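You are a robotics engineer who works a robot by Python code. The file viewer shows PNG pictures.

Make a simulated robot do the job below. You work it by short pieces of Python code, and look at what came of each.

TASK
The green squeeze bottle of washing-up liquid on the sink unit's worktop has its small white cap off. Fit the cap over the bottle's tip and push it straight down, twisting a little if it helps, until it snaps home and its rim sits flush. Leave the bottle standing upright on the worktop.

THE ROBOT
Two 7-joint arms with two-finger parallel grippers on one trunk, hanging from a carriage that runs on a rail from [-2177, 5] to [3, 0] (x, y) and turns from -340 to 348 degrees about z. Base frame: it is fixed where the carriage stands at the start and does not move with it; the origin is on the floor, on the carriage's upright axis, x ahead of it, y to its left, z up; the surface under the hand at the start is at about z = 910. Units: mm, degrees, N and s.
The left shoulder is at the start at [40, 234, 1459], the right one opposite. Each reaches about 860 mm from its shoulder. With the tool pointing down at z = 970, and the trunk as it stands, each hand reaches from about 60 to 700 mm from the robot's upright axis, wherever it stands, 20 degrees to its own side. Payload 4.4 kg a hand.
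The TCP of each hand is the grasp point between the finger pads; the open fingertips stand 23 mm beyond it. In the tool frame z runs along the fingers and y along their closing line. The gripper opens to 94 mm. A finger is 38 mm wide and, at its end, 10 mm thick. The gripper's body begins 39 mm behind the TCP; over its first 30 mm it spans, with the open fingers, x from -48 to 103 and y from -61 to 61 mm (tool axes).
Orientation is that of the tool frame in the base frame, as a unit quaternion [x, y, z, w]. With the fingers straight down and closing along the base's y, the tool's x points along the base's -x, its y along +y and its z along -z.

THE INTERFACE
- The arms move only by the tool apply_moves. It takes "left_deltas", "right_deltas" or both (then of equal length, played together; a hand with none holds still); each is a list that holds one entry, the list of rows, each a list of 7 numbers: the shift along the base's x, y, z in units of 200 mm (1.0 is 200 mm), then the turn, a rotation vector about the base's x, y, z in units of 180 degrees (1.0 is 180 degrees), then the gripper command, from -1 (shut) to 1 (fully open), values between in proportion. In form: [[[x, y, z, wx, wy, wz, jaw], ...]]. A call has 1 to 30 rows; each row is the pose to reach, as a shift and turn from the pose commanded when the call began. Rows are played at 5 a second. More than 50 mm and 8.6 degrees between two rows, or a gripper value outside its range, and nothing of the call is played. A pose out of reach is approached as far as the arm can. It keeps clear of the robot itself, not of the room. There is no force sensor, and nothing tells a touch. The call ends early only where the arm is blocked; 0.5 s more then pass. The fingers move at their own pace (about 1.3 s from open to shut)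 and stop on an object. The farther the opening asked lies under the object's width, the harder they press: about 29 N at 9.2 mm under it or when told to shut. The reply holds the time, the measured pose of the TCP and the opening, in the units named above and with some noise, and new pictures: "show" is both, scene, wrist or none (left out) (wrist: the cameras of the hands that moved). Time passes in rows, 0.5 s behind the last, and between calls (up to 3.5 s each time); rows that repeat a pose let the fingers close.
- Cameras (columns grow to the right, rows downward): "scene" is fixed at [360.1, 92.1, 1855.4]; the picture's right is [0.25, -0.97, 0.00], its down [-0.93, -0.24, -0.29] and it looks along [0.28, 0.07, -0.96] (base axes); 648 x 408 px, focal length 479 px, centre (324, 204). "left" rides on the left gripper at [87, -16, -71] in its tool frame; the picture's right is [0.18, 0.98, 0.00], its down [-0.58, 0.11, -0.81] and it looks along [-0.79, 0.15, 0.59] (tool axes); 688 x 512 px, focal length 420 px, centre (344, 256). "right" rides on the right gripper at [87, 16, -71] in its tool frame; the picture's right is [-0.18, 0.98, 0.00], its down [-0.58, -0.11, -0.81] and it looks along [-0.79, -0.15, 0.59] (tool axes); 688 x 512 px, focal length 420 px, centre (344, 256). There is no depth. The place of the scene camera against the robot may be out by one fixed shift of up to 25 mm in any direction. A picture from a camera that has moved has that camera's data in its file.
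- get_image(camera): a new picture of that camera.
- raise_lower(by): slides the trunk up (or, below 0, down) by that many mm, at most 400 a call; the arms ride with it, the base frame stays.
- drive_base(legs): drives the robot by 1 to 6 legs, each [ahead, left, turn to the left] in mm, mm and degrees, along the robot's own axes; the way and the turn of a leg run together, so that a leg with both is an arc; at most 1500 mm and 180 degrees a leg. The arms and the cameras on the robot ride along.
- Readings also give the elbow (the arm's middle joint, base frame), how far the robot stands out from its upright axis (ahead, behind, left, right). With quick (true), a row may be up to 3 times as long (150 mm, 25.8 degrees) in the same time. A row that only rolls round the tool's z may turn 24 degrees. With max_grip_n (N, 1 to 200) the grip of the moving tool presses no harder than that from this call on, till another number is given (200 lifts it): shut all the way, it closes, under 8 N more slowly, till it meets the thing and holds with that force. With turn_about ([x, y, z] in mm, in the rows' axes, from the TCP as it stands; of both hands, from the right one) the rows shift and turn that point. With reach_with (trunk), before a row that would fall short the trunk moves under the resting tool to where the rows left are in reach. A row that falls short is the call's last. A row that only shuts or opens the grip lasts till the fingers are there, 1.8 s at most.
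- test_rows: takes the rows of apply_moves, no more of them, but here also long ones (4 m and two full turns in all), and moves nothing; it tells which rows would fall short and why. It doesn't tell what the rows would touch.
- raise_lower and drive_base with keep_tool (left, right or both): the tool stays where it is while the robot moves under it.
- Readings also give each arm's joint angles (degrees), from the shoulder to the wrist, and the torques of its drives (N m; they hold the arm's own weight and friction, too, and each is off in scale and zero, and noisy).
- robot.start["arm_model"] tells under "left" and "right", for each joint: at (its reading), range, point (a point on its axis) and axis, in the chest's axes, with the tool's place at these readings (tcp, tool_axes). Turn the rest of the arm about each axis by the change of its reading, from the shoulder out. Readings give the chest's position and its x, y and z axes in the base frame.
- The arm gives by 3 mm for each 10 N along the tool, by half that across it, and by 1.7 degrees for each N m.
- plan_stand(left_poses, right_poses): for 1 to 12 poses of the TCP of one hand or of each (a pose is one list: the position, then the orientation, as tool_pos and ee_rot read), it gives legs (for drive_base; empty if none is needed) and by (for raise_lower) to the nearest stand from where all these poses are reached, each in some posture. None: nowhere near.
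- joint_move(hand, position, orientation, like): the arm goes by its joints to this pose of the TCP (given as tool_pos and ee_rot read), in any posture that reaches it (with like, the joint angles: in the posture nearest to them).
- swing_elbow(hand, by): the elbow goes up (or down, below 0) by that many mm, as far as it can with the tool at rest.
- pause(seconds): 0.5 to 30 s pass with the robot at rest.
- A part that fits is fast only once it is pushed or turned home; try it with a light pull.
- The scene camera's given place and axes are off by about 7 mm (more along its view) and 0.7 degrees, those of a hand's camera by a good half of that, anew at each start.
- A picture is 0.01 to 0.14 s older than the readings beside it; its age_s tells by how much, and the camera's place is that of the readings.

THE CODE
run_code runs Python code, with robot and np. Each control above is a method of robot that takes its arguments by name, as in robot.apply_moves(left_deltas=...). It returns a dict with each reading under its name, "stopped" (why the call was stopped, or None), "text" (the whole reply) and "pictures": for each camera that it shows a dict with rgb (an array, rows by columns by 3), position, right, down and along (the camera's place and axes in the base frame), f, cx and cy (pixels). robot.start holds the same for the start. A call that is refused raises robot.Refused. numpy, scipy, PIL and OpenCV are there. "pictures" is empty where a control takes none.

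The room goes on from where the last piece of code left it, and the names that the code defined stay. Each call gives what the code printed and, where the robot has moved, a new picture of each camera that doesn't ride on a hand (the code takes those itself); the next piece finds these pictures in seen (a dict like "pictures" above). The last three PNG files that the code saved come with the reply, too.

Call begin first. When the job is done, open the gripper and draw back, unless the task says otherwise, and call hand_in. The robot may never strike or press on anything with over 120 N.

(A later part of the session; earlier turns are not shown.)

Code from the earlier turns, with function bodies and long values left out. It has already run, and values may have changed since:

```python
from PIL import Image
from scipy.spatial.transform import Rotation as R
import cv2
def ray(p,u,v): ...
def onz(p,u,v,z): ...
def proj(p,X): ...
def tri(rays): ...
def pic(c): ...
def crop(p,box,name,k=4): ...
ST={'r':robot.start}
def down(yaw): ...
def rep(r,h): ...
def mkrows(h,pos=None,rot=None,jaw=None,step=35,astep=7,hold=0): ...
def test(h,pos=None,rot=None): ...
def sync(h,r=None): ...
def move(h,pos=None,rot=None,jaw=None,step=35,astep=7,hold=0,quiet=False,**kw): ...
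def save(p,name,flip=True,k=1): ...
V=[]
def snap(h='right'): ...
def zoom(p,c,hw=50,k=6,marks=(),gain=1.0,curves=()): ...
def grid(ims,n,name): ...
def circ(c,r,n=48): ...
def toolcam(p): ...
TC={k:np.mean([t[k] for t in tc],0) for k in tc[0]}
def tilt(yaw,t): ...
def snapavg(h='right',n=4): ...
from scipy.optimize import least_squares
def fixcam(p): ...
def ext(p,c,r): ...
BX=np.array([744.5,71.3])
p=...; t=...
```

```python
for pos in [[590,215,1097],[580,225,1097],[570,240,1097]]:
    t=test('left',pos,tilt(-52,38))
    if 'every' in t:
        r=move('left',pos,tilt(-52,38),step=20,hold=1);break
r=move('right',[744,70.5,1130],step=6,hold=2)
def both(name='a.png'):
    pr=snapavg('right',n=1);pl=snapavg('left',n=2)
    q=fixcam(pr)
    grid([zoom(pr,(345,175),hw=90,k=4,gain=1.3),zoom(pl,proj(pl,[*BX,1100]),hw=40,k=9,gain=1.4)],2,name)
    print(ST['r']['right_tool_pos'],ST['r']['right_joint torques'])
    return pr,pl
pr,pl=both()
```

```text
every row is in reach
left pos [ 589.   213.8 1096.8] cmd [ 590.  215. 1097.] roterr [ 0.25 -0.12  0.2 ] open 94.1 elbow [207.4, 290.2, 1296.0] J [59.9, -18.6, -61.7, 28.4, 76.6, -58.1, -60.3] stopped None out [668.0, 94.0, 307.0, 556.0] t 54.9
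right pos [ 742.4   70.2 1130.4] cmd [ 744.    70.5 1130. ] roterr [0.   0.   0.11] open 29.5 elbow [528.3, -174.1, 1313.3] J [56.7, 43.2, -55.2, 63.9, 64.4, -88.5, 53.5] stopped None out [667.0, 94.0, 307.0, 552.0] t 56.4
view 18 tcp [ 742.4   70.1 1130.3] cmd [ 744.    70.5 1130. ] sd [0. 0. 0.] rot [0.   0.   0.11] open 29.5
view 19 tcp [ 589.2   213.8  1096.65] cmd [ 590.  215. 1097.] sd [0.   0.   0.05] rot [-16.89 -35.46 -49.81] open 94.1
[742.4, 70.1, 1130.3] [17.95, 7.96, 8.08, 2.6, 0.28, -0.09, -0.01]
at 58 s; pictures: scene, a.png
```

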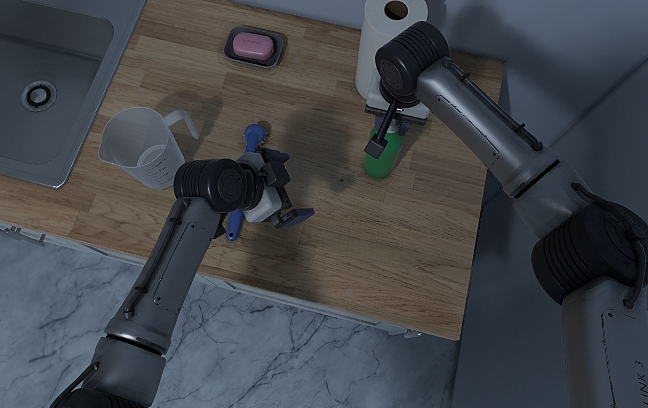

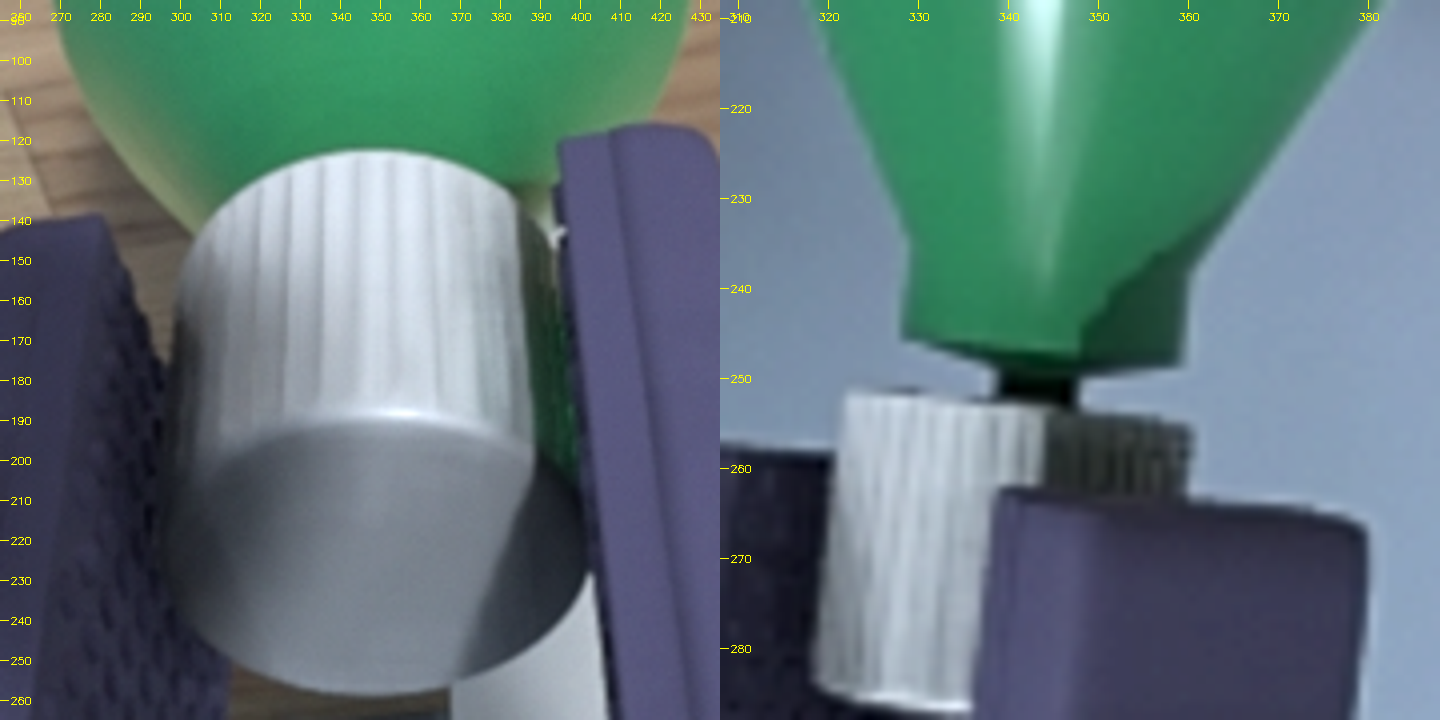

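```python
r=move('right',[745,71.3,1127],step=2,hold=3)
pr,pl=both()
```

```text
right pos [ 744.6   71.2 1126.9] cmd [ 745.    71.3 1127. ] roterr [0.   0.   0.11] open 29.5 elbow [528.7, -173.2, 1312.4] J [56.6, 43.0, -55.2, 63.3, 64.2, -88.1, 53.2] stopped None out [668.0, 94.0, 307.0, 551.0] t 59.0
view 20 tcp [ 744.6   71.2 1126.9] cmd [ 745.    71.3 1127. ] sd [0. 0. 0.] rot [0.   0.   0.11] open 29.5
view 21 tcp [ 589.2  213.8 1096.7] cmd [ 590.  215. 1097.] sd [0. 0. 0.] rot [-16.89 -35.46 -49.81] open 94.1
[744.6, 71.2, 1127.0] [17.8, 7.51, 7.53, 2.79, 0.33, -0.07, -0.19]
at 61 s; pictures: scene, a.png
```

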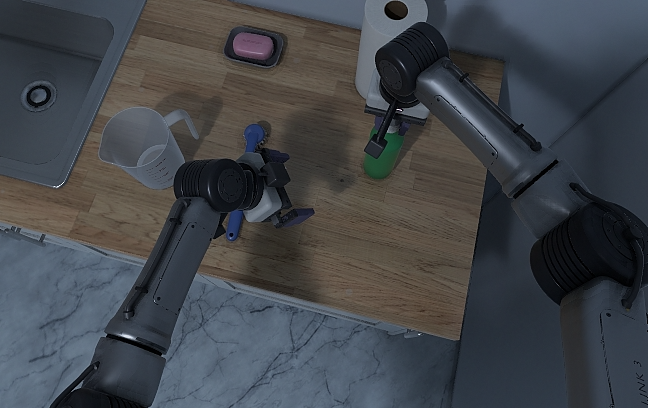

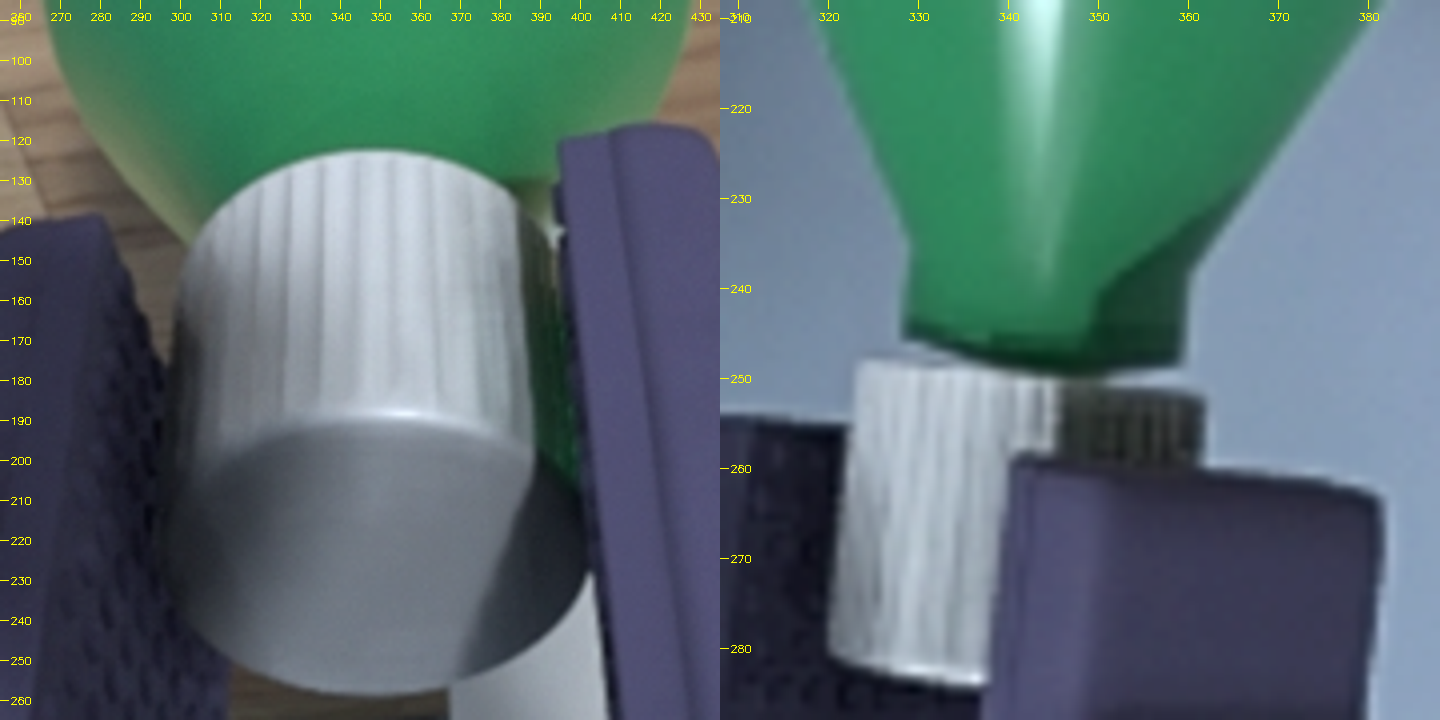

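```python
def greenedges(p,rows):
    a=p['rgb'].astype(float);g=(a[...,1]-a[...,0])
    out=[]
    for v in rows:
        m=np.where(g[v]>0)[0];m=m[(m>220)&(m<470)]
        out.append((v+.5,m.min(),m.max()+1))
    return np.array(out)
E=greenedges(pr,range(10,112,10));print(E)
# silhouette of cone+body around an axis in tool frame
def sil(c,rb,zs,rows):
    zz=np.r_[np.linspace(0,zs,25),np.linspace(zs,150,30)];rr=np.interp(zz,[0,zs,150],[12.1,rb,rb])
    L=np.full(len(rows),1e9);Rr=-L
    for z,r_ in zip(zz,rr):
        uv=proj(TC,circ([c[0],c[1],c[2]+z],r_,720))
        for i,v in enumerate(rows):
            d=uv[:,1]-v;k=np.where(d*np.roll(d,-1)<0)[0]
            for j in k:
                j2=(j+1)%720;u=uv[j,0]+(uv[j2,0]-uv[j,0])*d[j]/(d[j]-d[j2]);L[i]=min(L[i],u);Rr[i]=max(Rr[i],u)
    return L,Rr
def res(x):
    L,Rr=sil([x[0],x[1],40.0],x[2],x[3],E[:,0]);return np.r_[L-E[:,1],Rr-E[:,2]]
s=least_squares(res,[-1,0,30,35],diff_step=1e-3,x_scale=1);print(s.x,np.round(s.fun,1))
def res(x):
    L,Rr=sil([-1,x[0],40.0],x[1],x[2],E[:,0]);return np.r_[L-E[:,1],Rr-E[:,2]]
s=least_squares(res,[0.5,30,35],diff_step=1e-3,x_scale=1);print(s.x,np.round(s.fun,1))
save(pr,'a.png',k=1.5)
```

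```text
[[ 10.5 275.  419. ]
 [ 20.5 273.  421. ]
 [ 30.5 271.  424. ]
 [ 40.5 268.  426. ]
 [ 50.5 266.  428. ]
 [ 60.5 264.  429. ]
 [ 70.5 264.  430. ]
 [ 80.5 264.  430. ]
 [ 90.5 266.  428. ]
 [100.5 269.  425. ]
 [110.5 273.  421. ]]
[-42.40003418  -6.81874515  45.5074321  103.25360421] [-0.  -0.3 -0.4  0.5  0.3  0.3 -0.6 -0.  -0.1  0.3  0.1 -0.3  0.  -0.7
 -0.4 -0.1  1.   0.7  0.1  0.  -0.4 -0.1]
[ 0.39082115 30.76748451 33.5112524 ] [-0.  -0.2 -0.3  0.6  0.5  0.4 -0.6 -0.3 -0.5 -0.3  0.7 -0.4 -0.1 -0.8
 -0.5 -0.2  0.9  0.9  0.4  0.5  0.1 -0.9]
at 61 s; pictures: a.png
```

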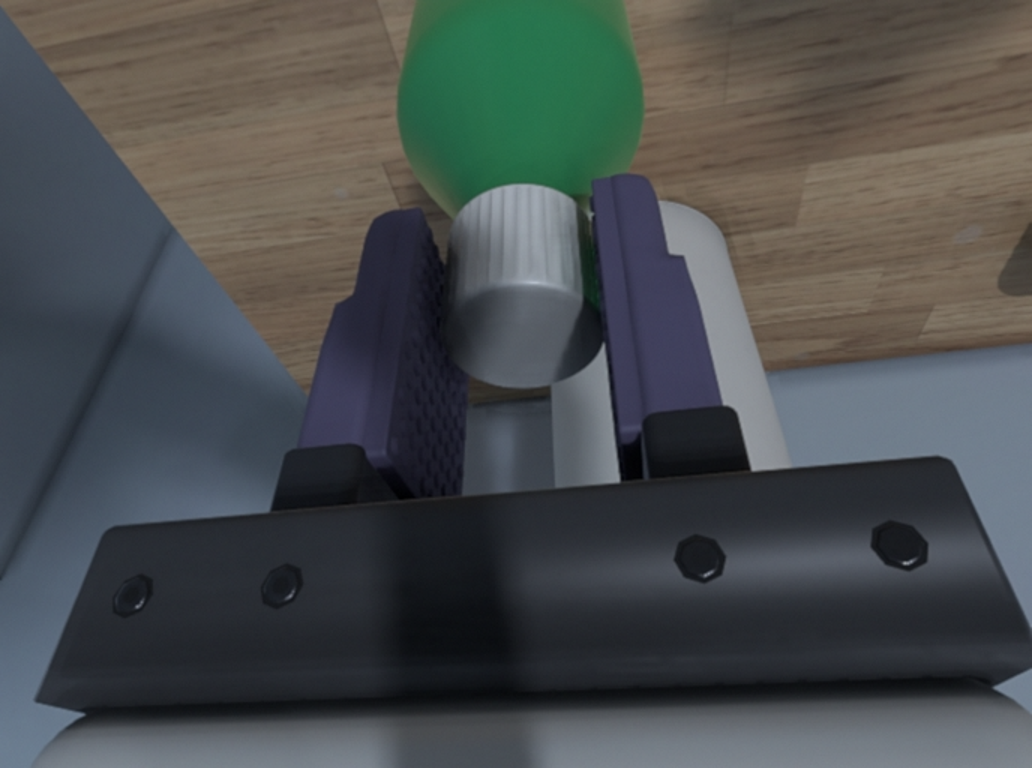

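```python
r=move('right',[745.8,71.3,1126.3],step=2,hold=2)
r=move('right',[745.8,71.3,1121.5],step=1,hold=2)
pr,pl=both()
```

```text
right pos [ 744.9   70.7 1126.3] cmd [ 745.8   71.3 1126.3] roterr [0.   0.   0.11] open 29.5 elbow [525.0, -170.1, 1314.2] J [56.7, 42.8, -55.2, 62.8, 64.2, -88.0, 52.9] stopped None out [669.0, 94.0, 307.0, 550.0] t 61.2
right pos [ 744.5   71.1 1120.8] cmd [ 745.8   71.3 1121.5] roterr [0.   0.   0.11] open 29.5 elbow [529.5, -172.7, 1309.0] J [56.4, 42.5, -55.3, 62.3, 64.0, -87.5, 52.7] stopped None out [669.0, 94.0, 307.0, 548.0] t 62.7
view 22 tcp [ 744.5   71.1 1120.9] cmd [ 745.8   71.3 1121.5] sd [0. 0. 0.] rot [0.   0.   0.11] open 29.5
view 23 tcp [ 589.2  213.8 1096.7] cmd [ 590.  215. 1097.] sd [0. 0. 0.] rot [-16.89 -35.46 -49.81] open 94.1
[744.6, 71.0, 1120.9] [17.84, 7.63, 7.74, 2.92, 0.36, -0.12, -0.22]
at 64 s; pictures: scene, a.png
```

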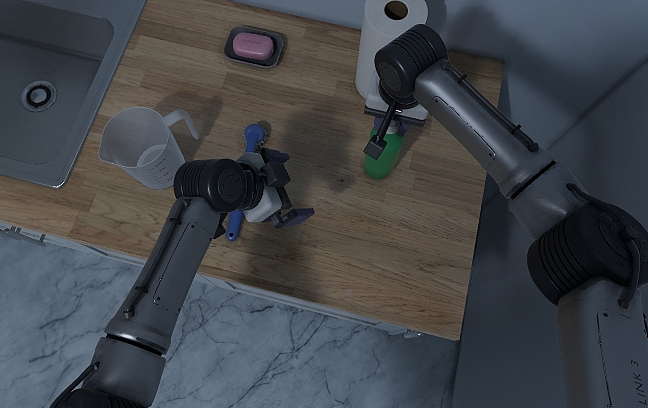

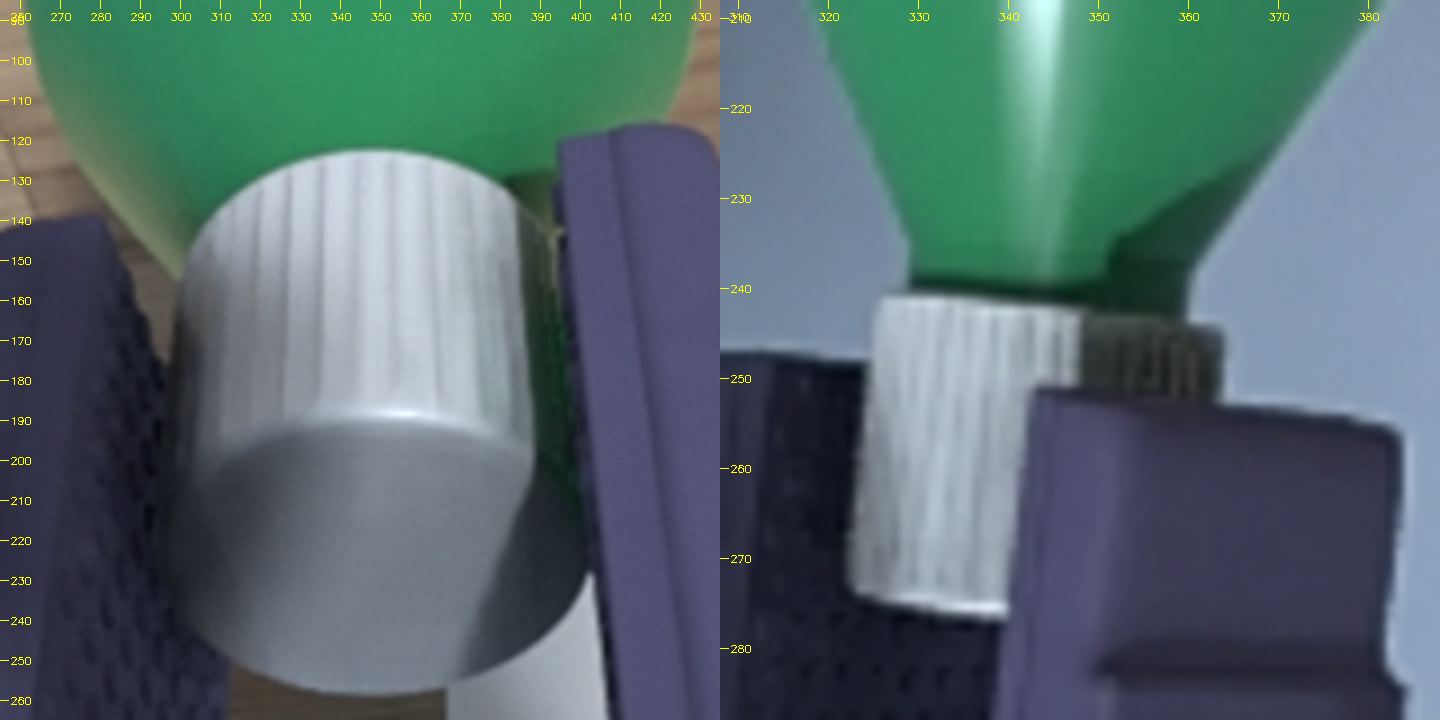

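```python
AM=robot.start['arm_model']['right']
def jac(r):
    q=np.array(r['right_joint angles'])-AM['at'];pts=np.array(AM['point'],float);ax=np.array(AM['axis'],float);t=np.array(AM['tcp'],float)
    for i in range(7):
        Ri=R.from_rotvec(ax[i]*np.radians(q[i]))
        t=pts[i]+Ri.apply(t-pts[i])
        for j in range(i+1,7): pts[j]=pts[i]+Ri.apply(pts[j]-pts[i]);ax[j]=Ri.apply(ax[j])
    C=np.array(r['chest axes'])
    J=np.array([np.cross(ax[i],t-pts[i])/1000 for i in range(7)])@C
    return J
TQ0=np.array([17.85,7.6,7.7,2.8,0.33,-0.1,-0.17])
def force(r): return -np.linalg.lstsq(jac(r),np.array(r['right_joint torques'])-TQ0,rcond=None)[0]
LOG=[]
def stepz(z,xy=(745.8,71.3),rot=None):
    r=move('right',[*xy,z],rot,step=1,astep=3,hold=2,quiet=True)
    pl=pic('left');pr=pic('right');LOG.append((z,pl,pr,r))
    print(z,r['right_tool_pos'],'lag',round(r['right_tool_pos'][2]-z,1),'F',np.round(force(r),1),r['right_joint torques'],r['right_opening'],r['stopped'])
    return r
def showlog(n,name='a.png'):
    ims=[]
    for z,pl,pr,r in LOG[-n:]:
        a=zoom(pl,(346,250),hw=40,k=6,gain=1.4);cv2.putText(a,str(z),(380,60),0,0.8,(255,255,255),2);ims.append(a)
    grid(ims,3,name)
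for z in (1119.5,1117.5,1115.5):
    r=stepz(z)
showlog(3)
```

```text
1119.5 [745.2, 71.0, 1120.0] lag 0.5 F [ 0.7  1.4 -1.4] [17.86, 8.53, 8.37, 2.95, 0.39, -0.08, -0.14] 29.5 None
1117.5 [744.9, 71.3, 1118.1] lag 0.6 F [ 2.3  1.4 -0.7] [17.42, 8.02, 6.95, 3.29, 0.37, -0.2, -0.13] 29.5 None
1115.5 [745.3, 71.4, 1117.8] lag 2.3 F [-1.   0.1  2.8] [16.33, 7.67, 7.31, 2.15, 0.24, -0.04, -0.07] 29.5 None
at 67 s; pictures: scene, a.png
```

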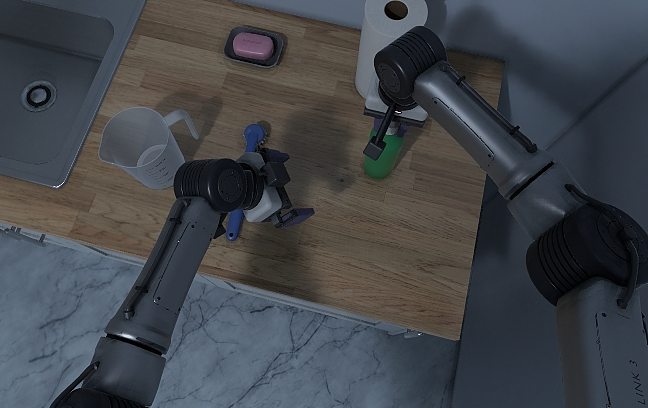

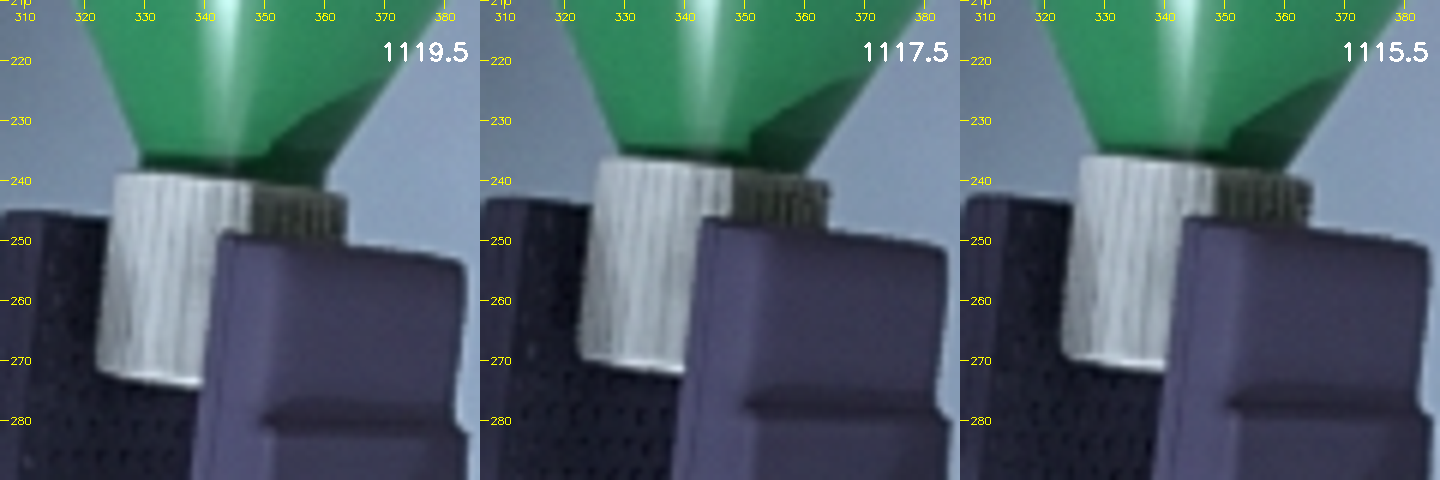

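```python
for z in (1113.5,1111.5,1109.5):
    r=stepz(z)
    if r['stopped']:break
showlog(3)
```

```text
1113.5 [745.8, 72.1, 1118.0] lag 4.5 F [-2.3 -0.3  7.5] [14.22, 7.25, 6.06, 1.26, 0.26, 0.05, -0.05] 29.5 None
1111.5 [745.4, 71.9, 1118.1] lag 6.6 F [-4.4 -0.6 12.1] [12.54, 7.28, 4.3, 0.27, 0.15, 0.31, -0.06] 29.5 None
1109.5 [746.3, 72.2, 1118.2] lag 8.7 F [-3.6  0.6 15.2] [9.65, 7.72, 4.19, 0.3, -0.03, 0.63, -0.27] 29.5 None
at 70 s; pictures: scene, a.png
```

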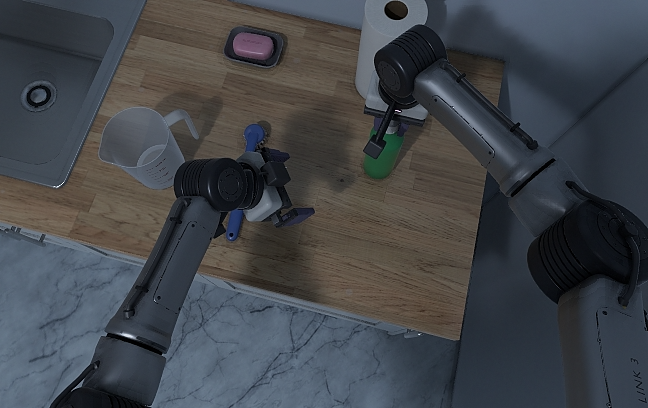

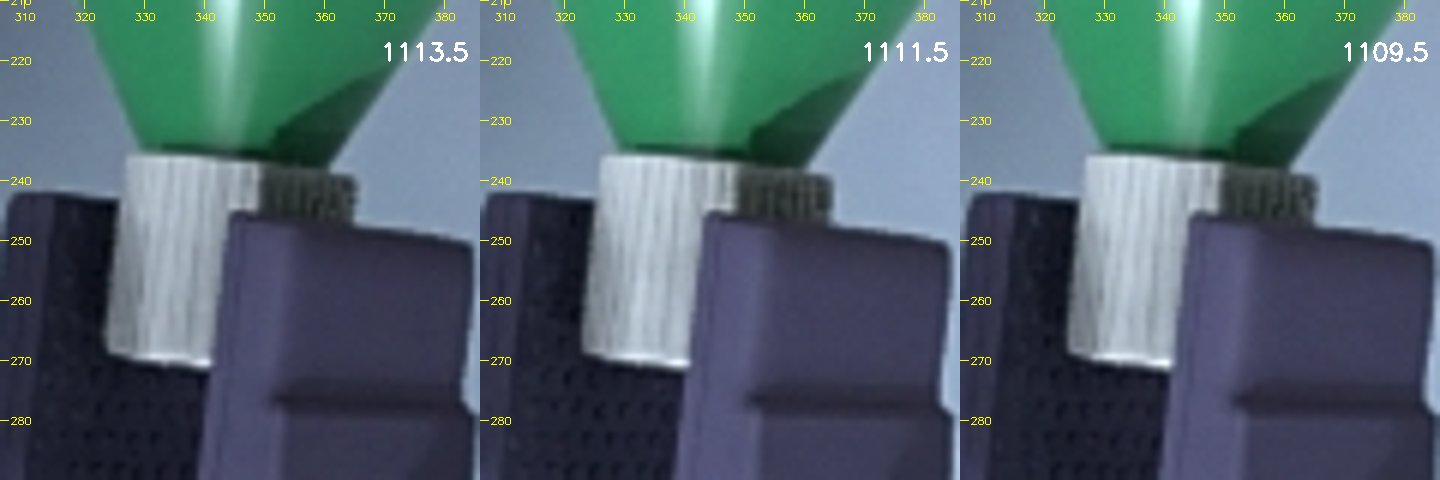

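```python
for z,xy in ((1107.5,(745.0,70.7)),(1105.5,(744.8,70.5)),(1103.5,(744.6,70.3))):
    r=stepz(z,xy)
    if r['stopped'] or r['right_tool_pos'][2]<1117:break
showlog(3)
```

```text
1107.5 [746.8, 71.1, 1117.6] lag 10.1 F [-5.5 -1.  18.9] [8.65, 6.65, 3.21, -0.67, -0.21, 0.39, -0.18] 29.5 None
1105.5 [746.5, 71.3, 1117.6] lag 12.1 F [-5.7 -1.9 20.8] [7.93, 5.99, 2.67, -0.79, 0.07, 0.59, -0.1] 29.5 None
1103.5 [746.7, 71.3, 1117.5] lag 14.0 F [-5.9 -1.  26.6] [4.09, 6.11, 1.56, -1.59, -0.11, 0.72, -0.06] 29.5 None
at 73 s; pictures: scene, a.png
```

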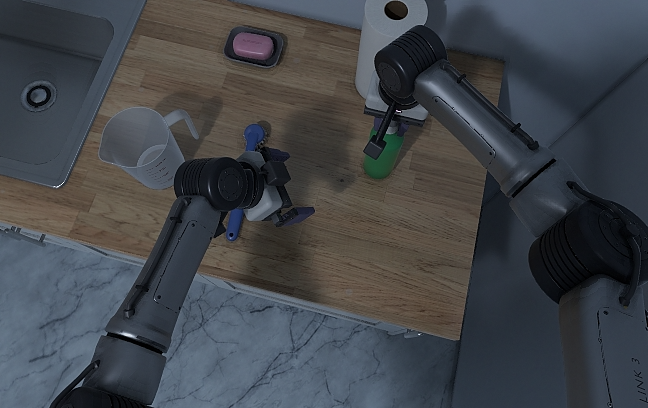

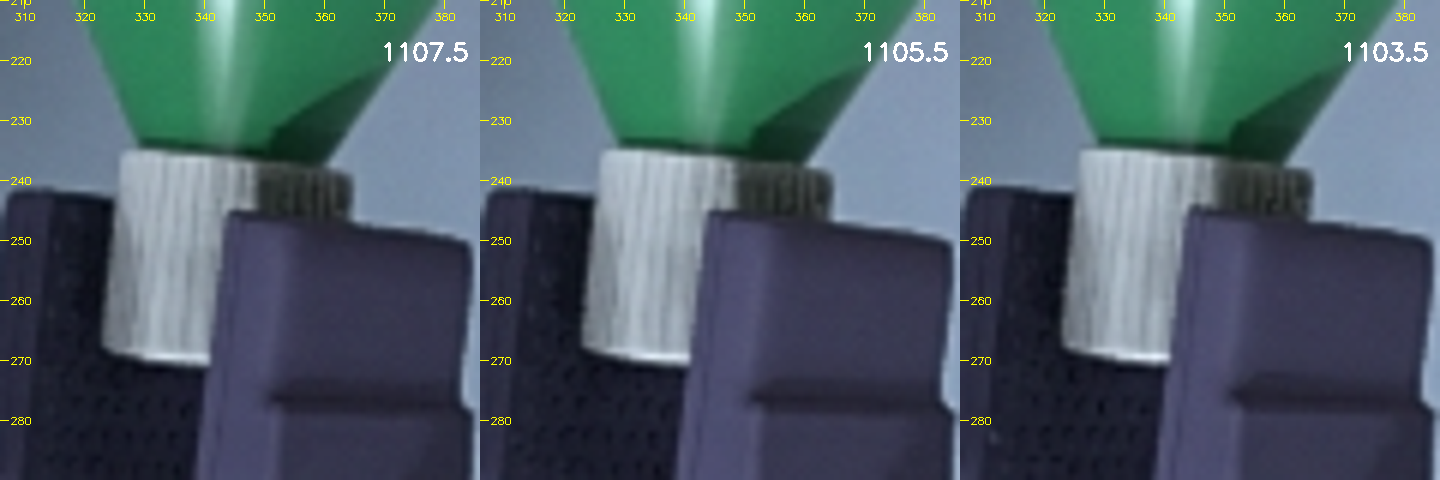

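```python
for z,xy in ((1111,(745.2,70.9)),(1117.5,(745.8,71.3)),(1120.5,(745.8,71.3)),(1123.5,(745.8,71.3))):
    r=stepz(z,xy)
showlog(3)
grid([zoom(l[1],(362,40),hw=50,k=4,gain=1.6) for l in (LOG[0],LOG[-3],LOG[-1])],3,'b.png')
save(LOG[-1][1],'c.png',k=1.5)
```

```text
1111 [745.9, 71.6, 1117.9] lag 6.9 F [-1.8 -0.3 12.2] [11.52, 6.58, 4.28, 0.7, 0.13, -0.12, -0.11] 29.5 None
1117.5 [744.9, 69.9, 1118.9] lag 1.4 F [0.6 0.7 1.4] [16.73, 7.54, 7.4, 2.21, 0.41, -0.55, -0.17] 29.5 None
1120.5 [743.9, 71.8, 1119.3] lag -1.2 F [-2.4 -0.5 -3.7] [20.82, 8.32, 9.1, 2.78, 0.13, 0.01, -0.15] 29.5 None
1123.5 [744.5, 71.9, 1123.0] lag -0.5 F [ 1.5  1.1 -4. ] [19.47, 8.37, 8.34, 3.58, 0.34, -0.16, -0.2] 29.5 None
at 79 s; pictures: scene, a.png, b.png, c.png
```

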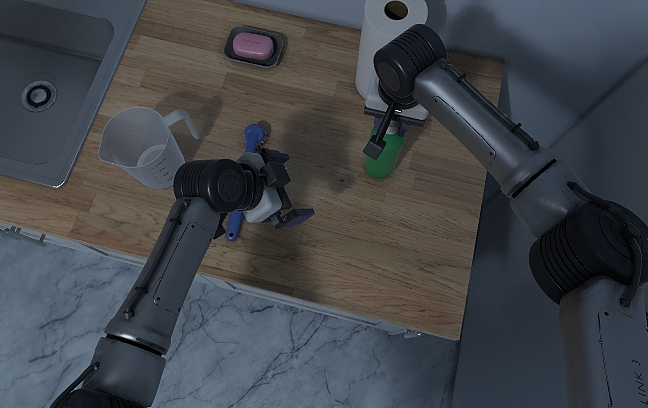

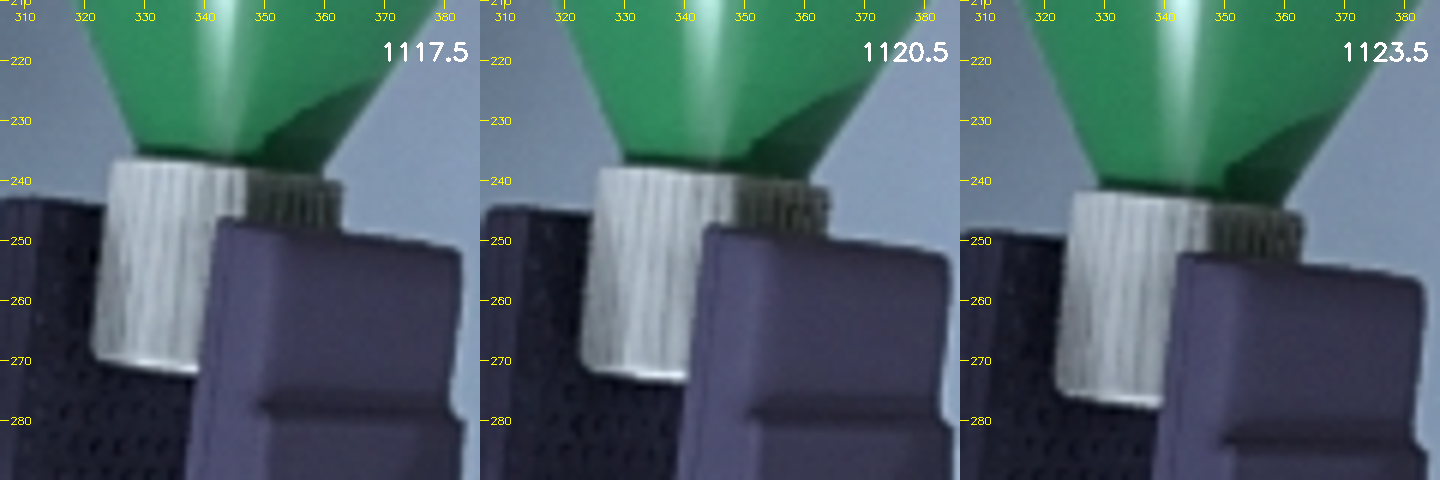

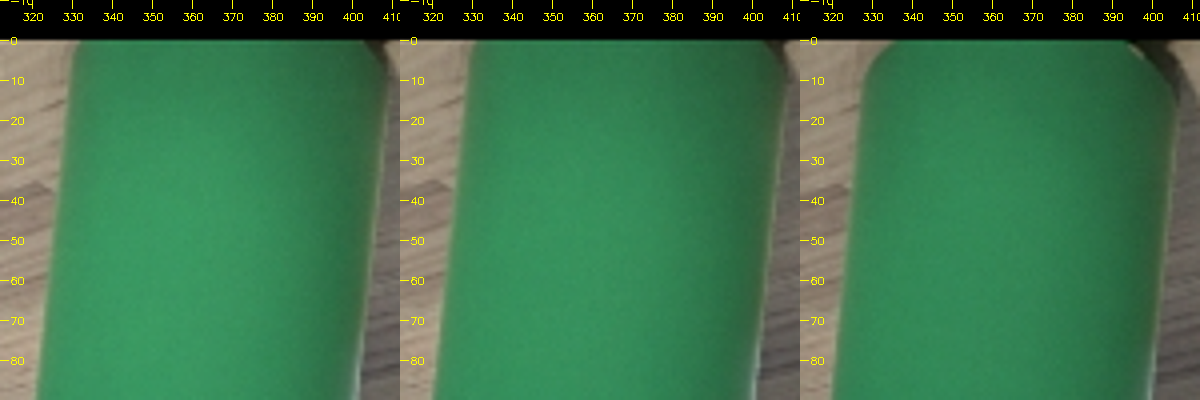

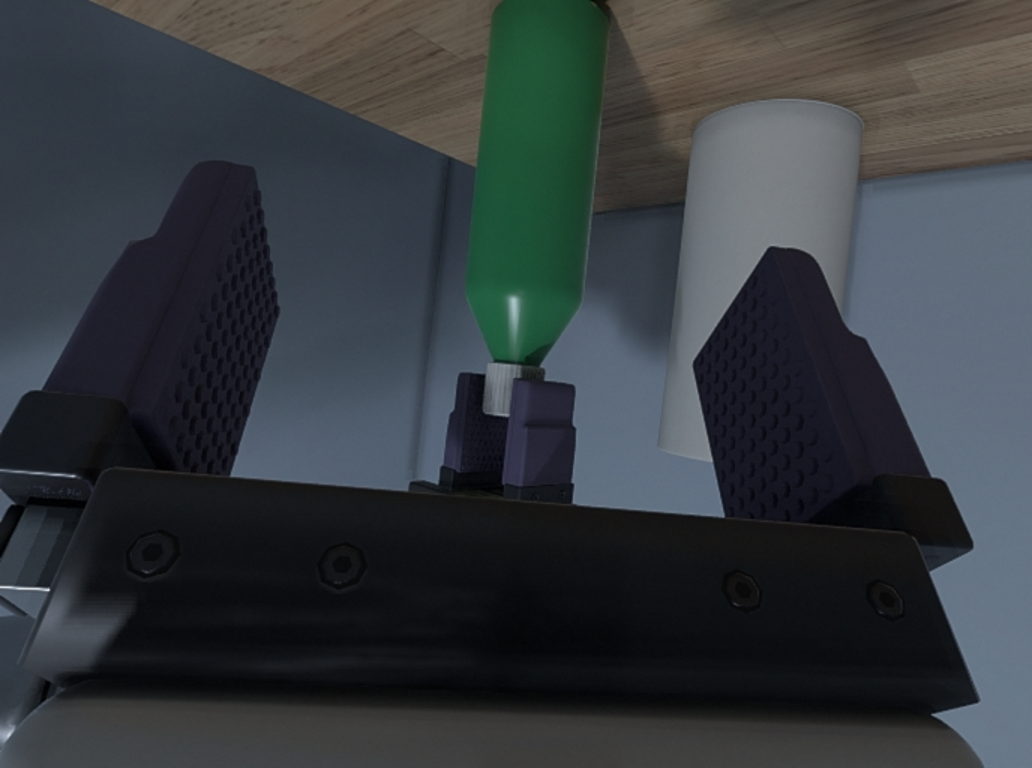

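```python
r=stepz(1120.5);r=stepz(1117.5)
def cross(a,lo,hi,frac=0.5):
    # subpixel position of the crossing of a 1-d profile between its end levels
    s=a[lo:hi];l0=s[:2].mean();l1=s[-2:].mean()
    return lo+np.sum(np.clip((s-l1)/(l0-l1),0,1))
def meas(pl):
    a=pl['rgb'].astype(float);Y=a@[.3,.59,.11];B=a[...,2]
    rows=range(208,230);W=[];Cc=[]
    for v in rows:
        g=a[v,:,1]-a[v,:,2];m=np.where(g[300:400]>3)[0]+300
        l=cross(B[v],m.min()-5,m.min()+5);r_=cross(B[v],m.max()-5,m.max()+6)
        W.append(r_-l);Cc.append((l+r_)/2)
    k=np.polyfit(np.array(rows)+.5,W,1);vb=np.mean(np.array(rows)+.5+(np.array(W)-50)/1.2)
    prof=a[:,332:342,0].mean(1);j=230+np.argmax(np.diff(prof[230:260]))
    vr=cross(prof,j-3,j+5)
    return k[0],vb,vr,np.mean(Cc)
for z,pl,pr_,r in LOG:
    k,vb,vr,c=meas(pl);print(z,r['right_tool_pos'][2],'F %.1f slope %.2f bottle %.2f rim %.2f gap(px) %.2f cx %.2f'%(force(r)[2],k,vb,vr,vr-vb,c))
k,vb,vr,c=meas(V[21]);print('free',vb,c)
```

```text
1120.5 [745.5, 70.9, 1118.8] lag -1.7 F [ 1.4  1.5 -4.9] [19.82, 8.74, 8.79, 3.61, 0.35, -0.14, -0.13] 29.5 None
1117.5 [745.9, 70.6, 1118.6] lag 1.1 F [2.  0.8 0.1] [17.12, 7.74, 6.89, 3.44, 0.31, 0.02, -0.1] 29.5 None
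1119.5 1120.0 F -1.4 slope -1.11 bottle 219.94 rim 239.12 gap(px) 19.18 cx 348.26
1117.5 1118.1 F -0.7 slope -1.12 bottle 219.84 rim 236.71 gap(px) 16.88 cx 348.12
1115.5 1117.8 F 2.8 slope -1.11 bottle 219.80 rim 236.53 gap(px) 16.73 cx 347.99
1113.5 1118.0 F 7.5 slope -1.11 bottle 219.49 rim 235.93 gap(px) 16.43 cx 348.27
1111.5 1118.1 F 12.1 slope -1.11 bottle 219.45 rim 236.07 gap(px) 16.61 cx 347.90
1109.5 1118.2 F 15.2 slope -1.10 bottle 219.43 rim 236.06 gap(px) 16.63 cx 348.44
1107.5 1117.6 F 18.9 slope -1.11 bottle 219.01 rim 235.59 gap(px) 16.58 cx 347.73
1105.5 1117.6 F 20.8 slope -1.11 bottle 218.90 rim 235.45 gap(px) 16.55 cx 347.74
1103.5 1117.5 F 26.6 slope -1.11 bottle 218.69 rim 235.27 gap(px) 16.58 cx 347.59
1111 1117.9 F 12.2 slope -1.12 bottle 218.75 rim 235.32 gap(px) 16.57 cx 347.26
1117.5 1118.9 F 1.4 slope -1.11 bottle 219.37 rim 236.95 gap(px) 17.58 cx 347.66
1120.5 1119.3 F -3.7 slope -1.11 bottle 220.48 rim 238.18 gap(px) 17.70 cx 348.57
1123.5 1123.0 F -4.0 slope -1.08 bottle 224.24 rim 242.46 gap(px) 18.22 cx 348.25
1120.5 1118.8 F -4.9 slope -1.09 bottle 220.65 rim 238.50 gap(px) 17.85 cx 348.42
1117.5 1118.6 F 0.1 slope -1.10 bottle 220.21 rim 237.95 gap(px) 17.74 cx 348.02
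free 219.9481032758813 348.24399685029
at 81 s; pictures: scene
```

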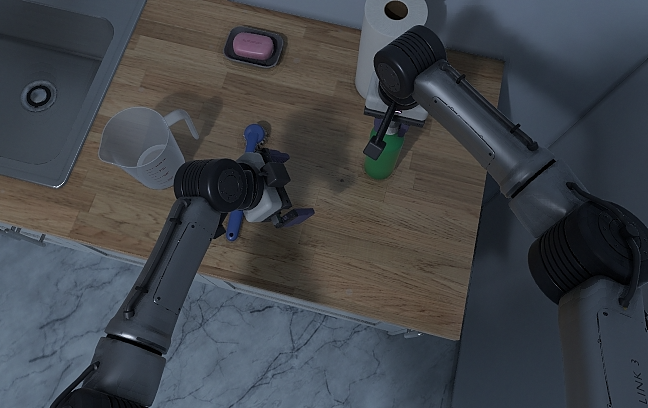

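```python
def st(z,xy,yaw=0):
    r=stepz(z,xy,down(yaw));k,vb,vr,c=meas(LOG[-1][1]);print('    gap %.2f bottle %.2f cx %.2f'%(vr-vb,vb,c));return r
for z,xy,yaw in ((1112,(745.2,71.0),0),(1106,(744.4,70.7),0),(1106,(744.4,70.7),-10),(1102,(744.0,70.6),-10),(1102,(744.0,70.6),0),(1098,(743.5,70.5),0)):
    r=st(z,xy,yaw)
    if r['stopped']:break
showlog(6)
```

```text
1112 [746.5, 68.6, 1118.8] lag 6.8 F [-2.1 -2.  12.4] [11.71, 5.8, 4.5, 1.4, 0.2, 0.45, -0.12] 29.5 None
    gap 17.75 bottle 219.50 cx 347.34
1106 [746.1, 70.0, 1120.7] lag 14.7 F [-2.  -3.1 20.8] [6.75, 4.23, 3.01, 0.72, 0.4, 0.75, -0.16] 29.5 None
    gap 17.60 bottle 218.96 cx 347.41
1106 [747.0, 73.2, 1118.7] lag 12.7 F [-3.3 -1.9 20. ] [7.6, 5.36, 2.82, -0.09, 0.08, 0.46, -0.06] 29.5 None
    gap 17.51 bottle 218.87 cx 349.12
1102 [747.4, 72.7, 1118.7] lag 16.7 F [-5.1 -1.3 27.4] [3.67, 5.55, 0.84, -1.6, 0.03, 0.69, -0.03] 29.5 None
    gap 17.59 bottle 218.77 cx 349.40
1102 [747.4, 70.4, 1118.6] lag 16.6 F [-2.3 -1.8 24.3] [4.46, 4.91, 1.93, -0.08, 0.26, 0.8, -0.15] 29.1 None
    gap 17.40 bottle 218.36 cx 348.74
1098 [747.0, 71.4, 1117.2] lag 19.2 F [-6.2 -3.5 33.8] [0.67, 3.86, -0.43, -2.03, 0.11, 1.08, -0.2] 29.1 None
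    gap 17.35 bottle 218.24 cx 348.99
at 91 s; pictures: scene, a.png
```

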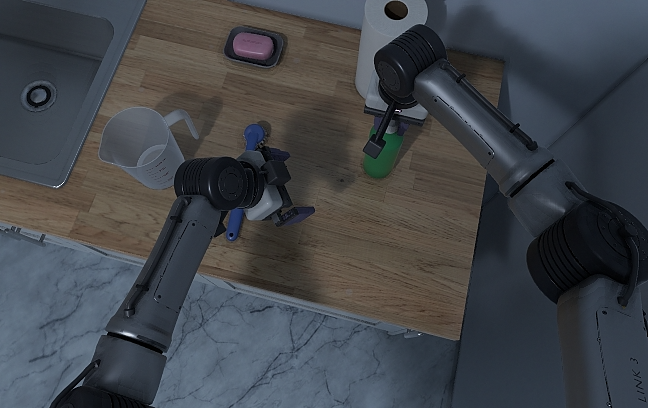

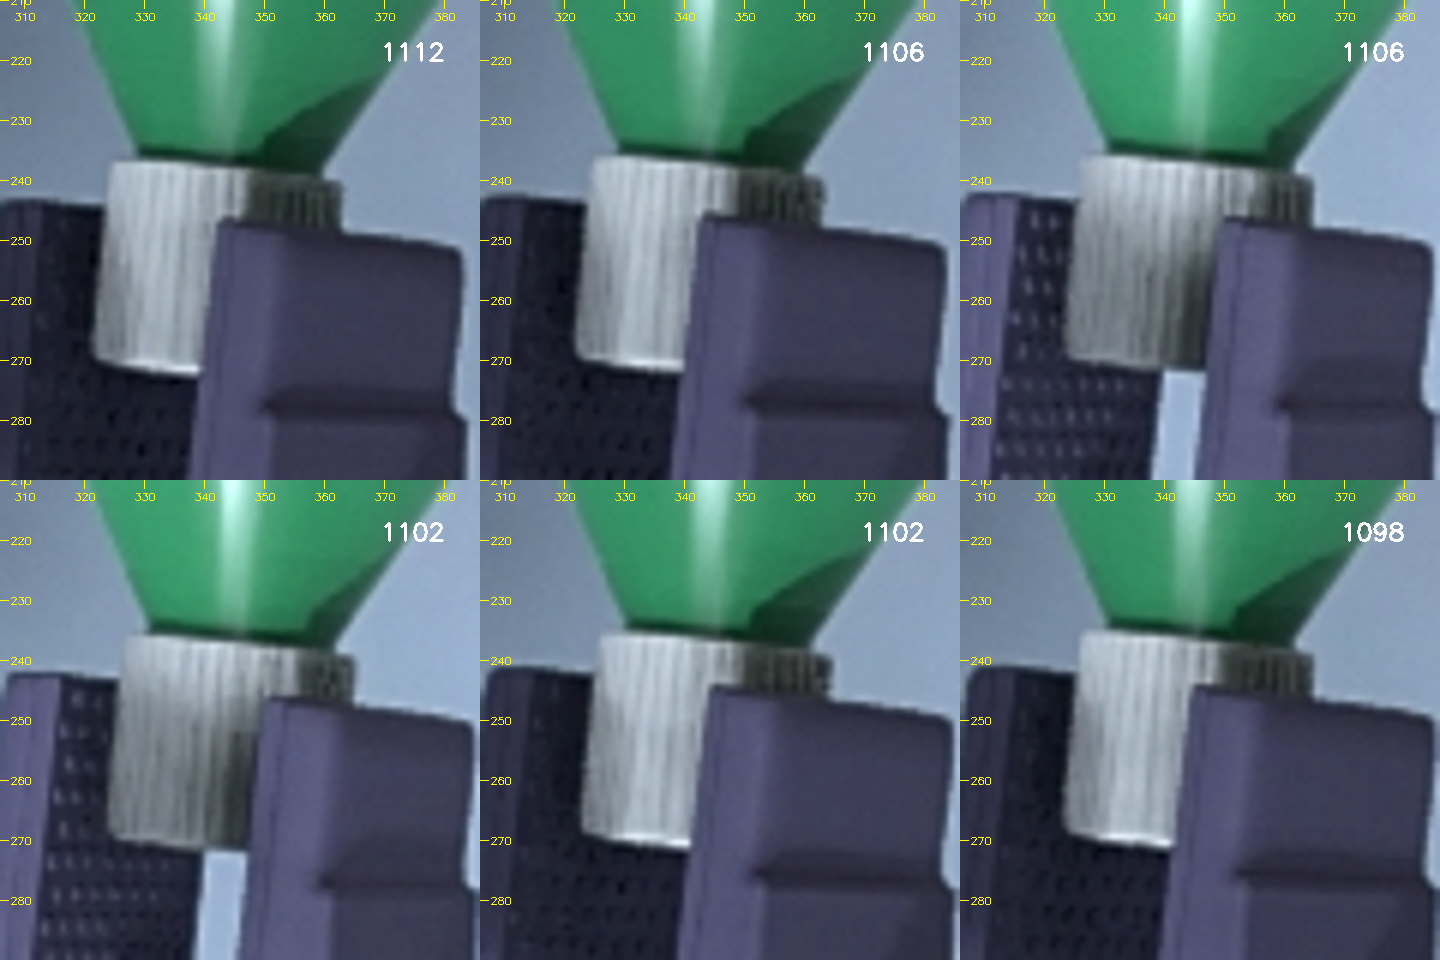

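```python
r=st(1108,(744.8,70.9));r=st(1117.5,(745.6,71.2))
def edge(prof,j,w=4):
    return cross(prof,j-w,j+w+1)
def measR(p):
    a=p['rgb'].astype(float);g=a[...,1]-a[...,0]
    out=[]
    for v0,v1 in ((4,14),(85,100)):
        c=[];w=[]
        for v in range(v0,v1):
            m=np.where(g[v,230:470]>0)[0]+230
            l=edge(a[v,:,0],m.min(),3);r_=edge(a[v,:,0],m.max()+1,3);c.append((l+r_)/2);w.append(r_-l)
        out+=[np.mean(c),np.mean(w)]
    prof=a[:,342:352,0].mean(1);j=105+np.argmax(np.diff(prof[105:140]));out.append(edge(prof,j))
    return out
def capL(pl):
    a=pl['rgb'].astype(float);k,vb,vr,c=meas(pl);v=int(round(vr))+5
    Y=a[v-1:v+2,:,2].mean(0)
    l=np.argmax(np.diff(a[v-2,315:335,0]))+315;rr=np.argmax(np.diff(a[v+1,355:375,2]))+355
    L=edge(a[v-2,:,0],l+1,3);Rr=edge(a[v+1,:,2],rr+1,3)
    return (L+Rr)/2-(c-0.105*(v-219)),vr-vb
for z,pl,pr_,r in LOG:
    print(z,'F %5.1f'%force(r)[2],'R:',np.round(measR(pr_),2),'L off,gap',np.round(capL(pl),2))
grid([zoom(LOG[i][2],(346,130),hw=120,k=2,gain=1.3) for i in (1,8,9,10,12,-1)],3,'a.png')
grid([zoom(LOG[i][1],(345,245),hw=30,k=8,gain=1.6) for i in (1,8,9,10,12,-1)],3,'b.png')
```

```text
1108 [747.2, 71.6, 1118.6] lag 10.6 F [-1.7 -1.3 16. ] [9.4, 5.73, 3.44, 0.61, 0.4, 0.33, -0.17] 29.1 None
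    gap 17.46 bottle 218.56 cx 349.09
1117.5 [745.0, 71.4, 1118.0] lag 0.5 F [-0.3 -1.1 -0.9] [18.84, 6.96, 7.99, 2.85, 0.34, -0.28, -0.19] 29.1 None
    gap 17.70 bottle 219.62 cx 348.16
1119.5 F  -1.4 R: [345.52 143.25 345.66 168.27 122.56] L off,gap [-1.06 19.18]
1117.5 F  -0.7 R: [345.05 143.28 345.26 170.16 122.58] L off,gap [-0.87 16.88]
1115.5 F   2.8 R: [344.36 143.94 344.57 170.45 122.58] L off,gap [-0.14 16.73]
1113.5 F   7.5 R: [343.81 145.5  344.1  170.93 122.59] L off,gap [ 0.3  16.43]
1111.5 F  12.1 R: [344.65 144.83 344.91 170.74 122.6 ] L off,gap [-0.12 16.61]
1109.5 F  15.2 R: [343.99 145.13 344.45 170.57 122.42] L off,gap [ 0.03 16.63]
1107.5 F  18.9 R: [343.16 145.69 343.83 170.71 121.98] L off,gap [-0.02 16.58]
1105.5 F  20.8 R: [343.17 145.82 343.75 170.7  121.65] L off,gap [-1.000e-02  1.655e+01]
1103.5 F  26.6 R: [343.13 146.28 343.77 170.83 121.62] L off,gap [ 0.13 16.58]
1111 F  12.2 R: [343.26 146.21 343.81 170.72 121.6 ] L off,gap [-0.27 16.57]
1117.5 F   1.4 R: [345.54 144.79 346.34 169.73 121.87] L off,gap [-1.53 17.58]
1120.5 F  -3.7 R: [345.23 144.42 346.23 169.65 121.91] L off,gap [-0.78 17.7 ]
1123.5 F  -4.0 R: [345.17 144.31 346.21 169.6  121.9 ] L off,gap [-1.17 18.22]
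1120.5 F  -4.9 R: [345.23 144.37 346.23 169.62 121.92] L off,gap [-1.15 17.85]
1117.5 F   0.1 R: [345.19 144.65 346.17 169.63 121.83] L off,gap [-1.09 17.74]
1112 F  12.4 R: [345.69 144.79 346.5  169.76 121.66] L off,gap [-1.19 17.75]
1106 F  20.8 R: [345.57 146.27 346.37 169.85 121.37] L off,gap [-0.73 17.6 ]
1106 F  20.0 R: [346.02 146.12 346.6  170.12 121.09] L off,gap [ 3.08 17.51]
1102 F  27.4 R: [345.95 147.16 346.6  170.17 121.28] L off,gap [-0.66 17.59]
1102 F  24.3 R: [346.4  146.58 347.09 170.5  121.98] L off,gap [-0.84 17.4 ]
1098 F  33.8 R: [345.79 146.58 346.66 170.42 122.04] L off,gap [-1.21 17.35]
1108 F  16.0 R: [346.49 146.12 347.17 170.66 122.1 ] L off,gap [-1.27 17.46]
1117.5 F  -0.9 R: [346.94 145.71 347.31 170.5  121.74] L off,gap [-1.27 17.7 ]
at 96 s; pictures: scene, a.png, b.png
```

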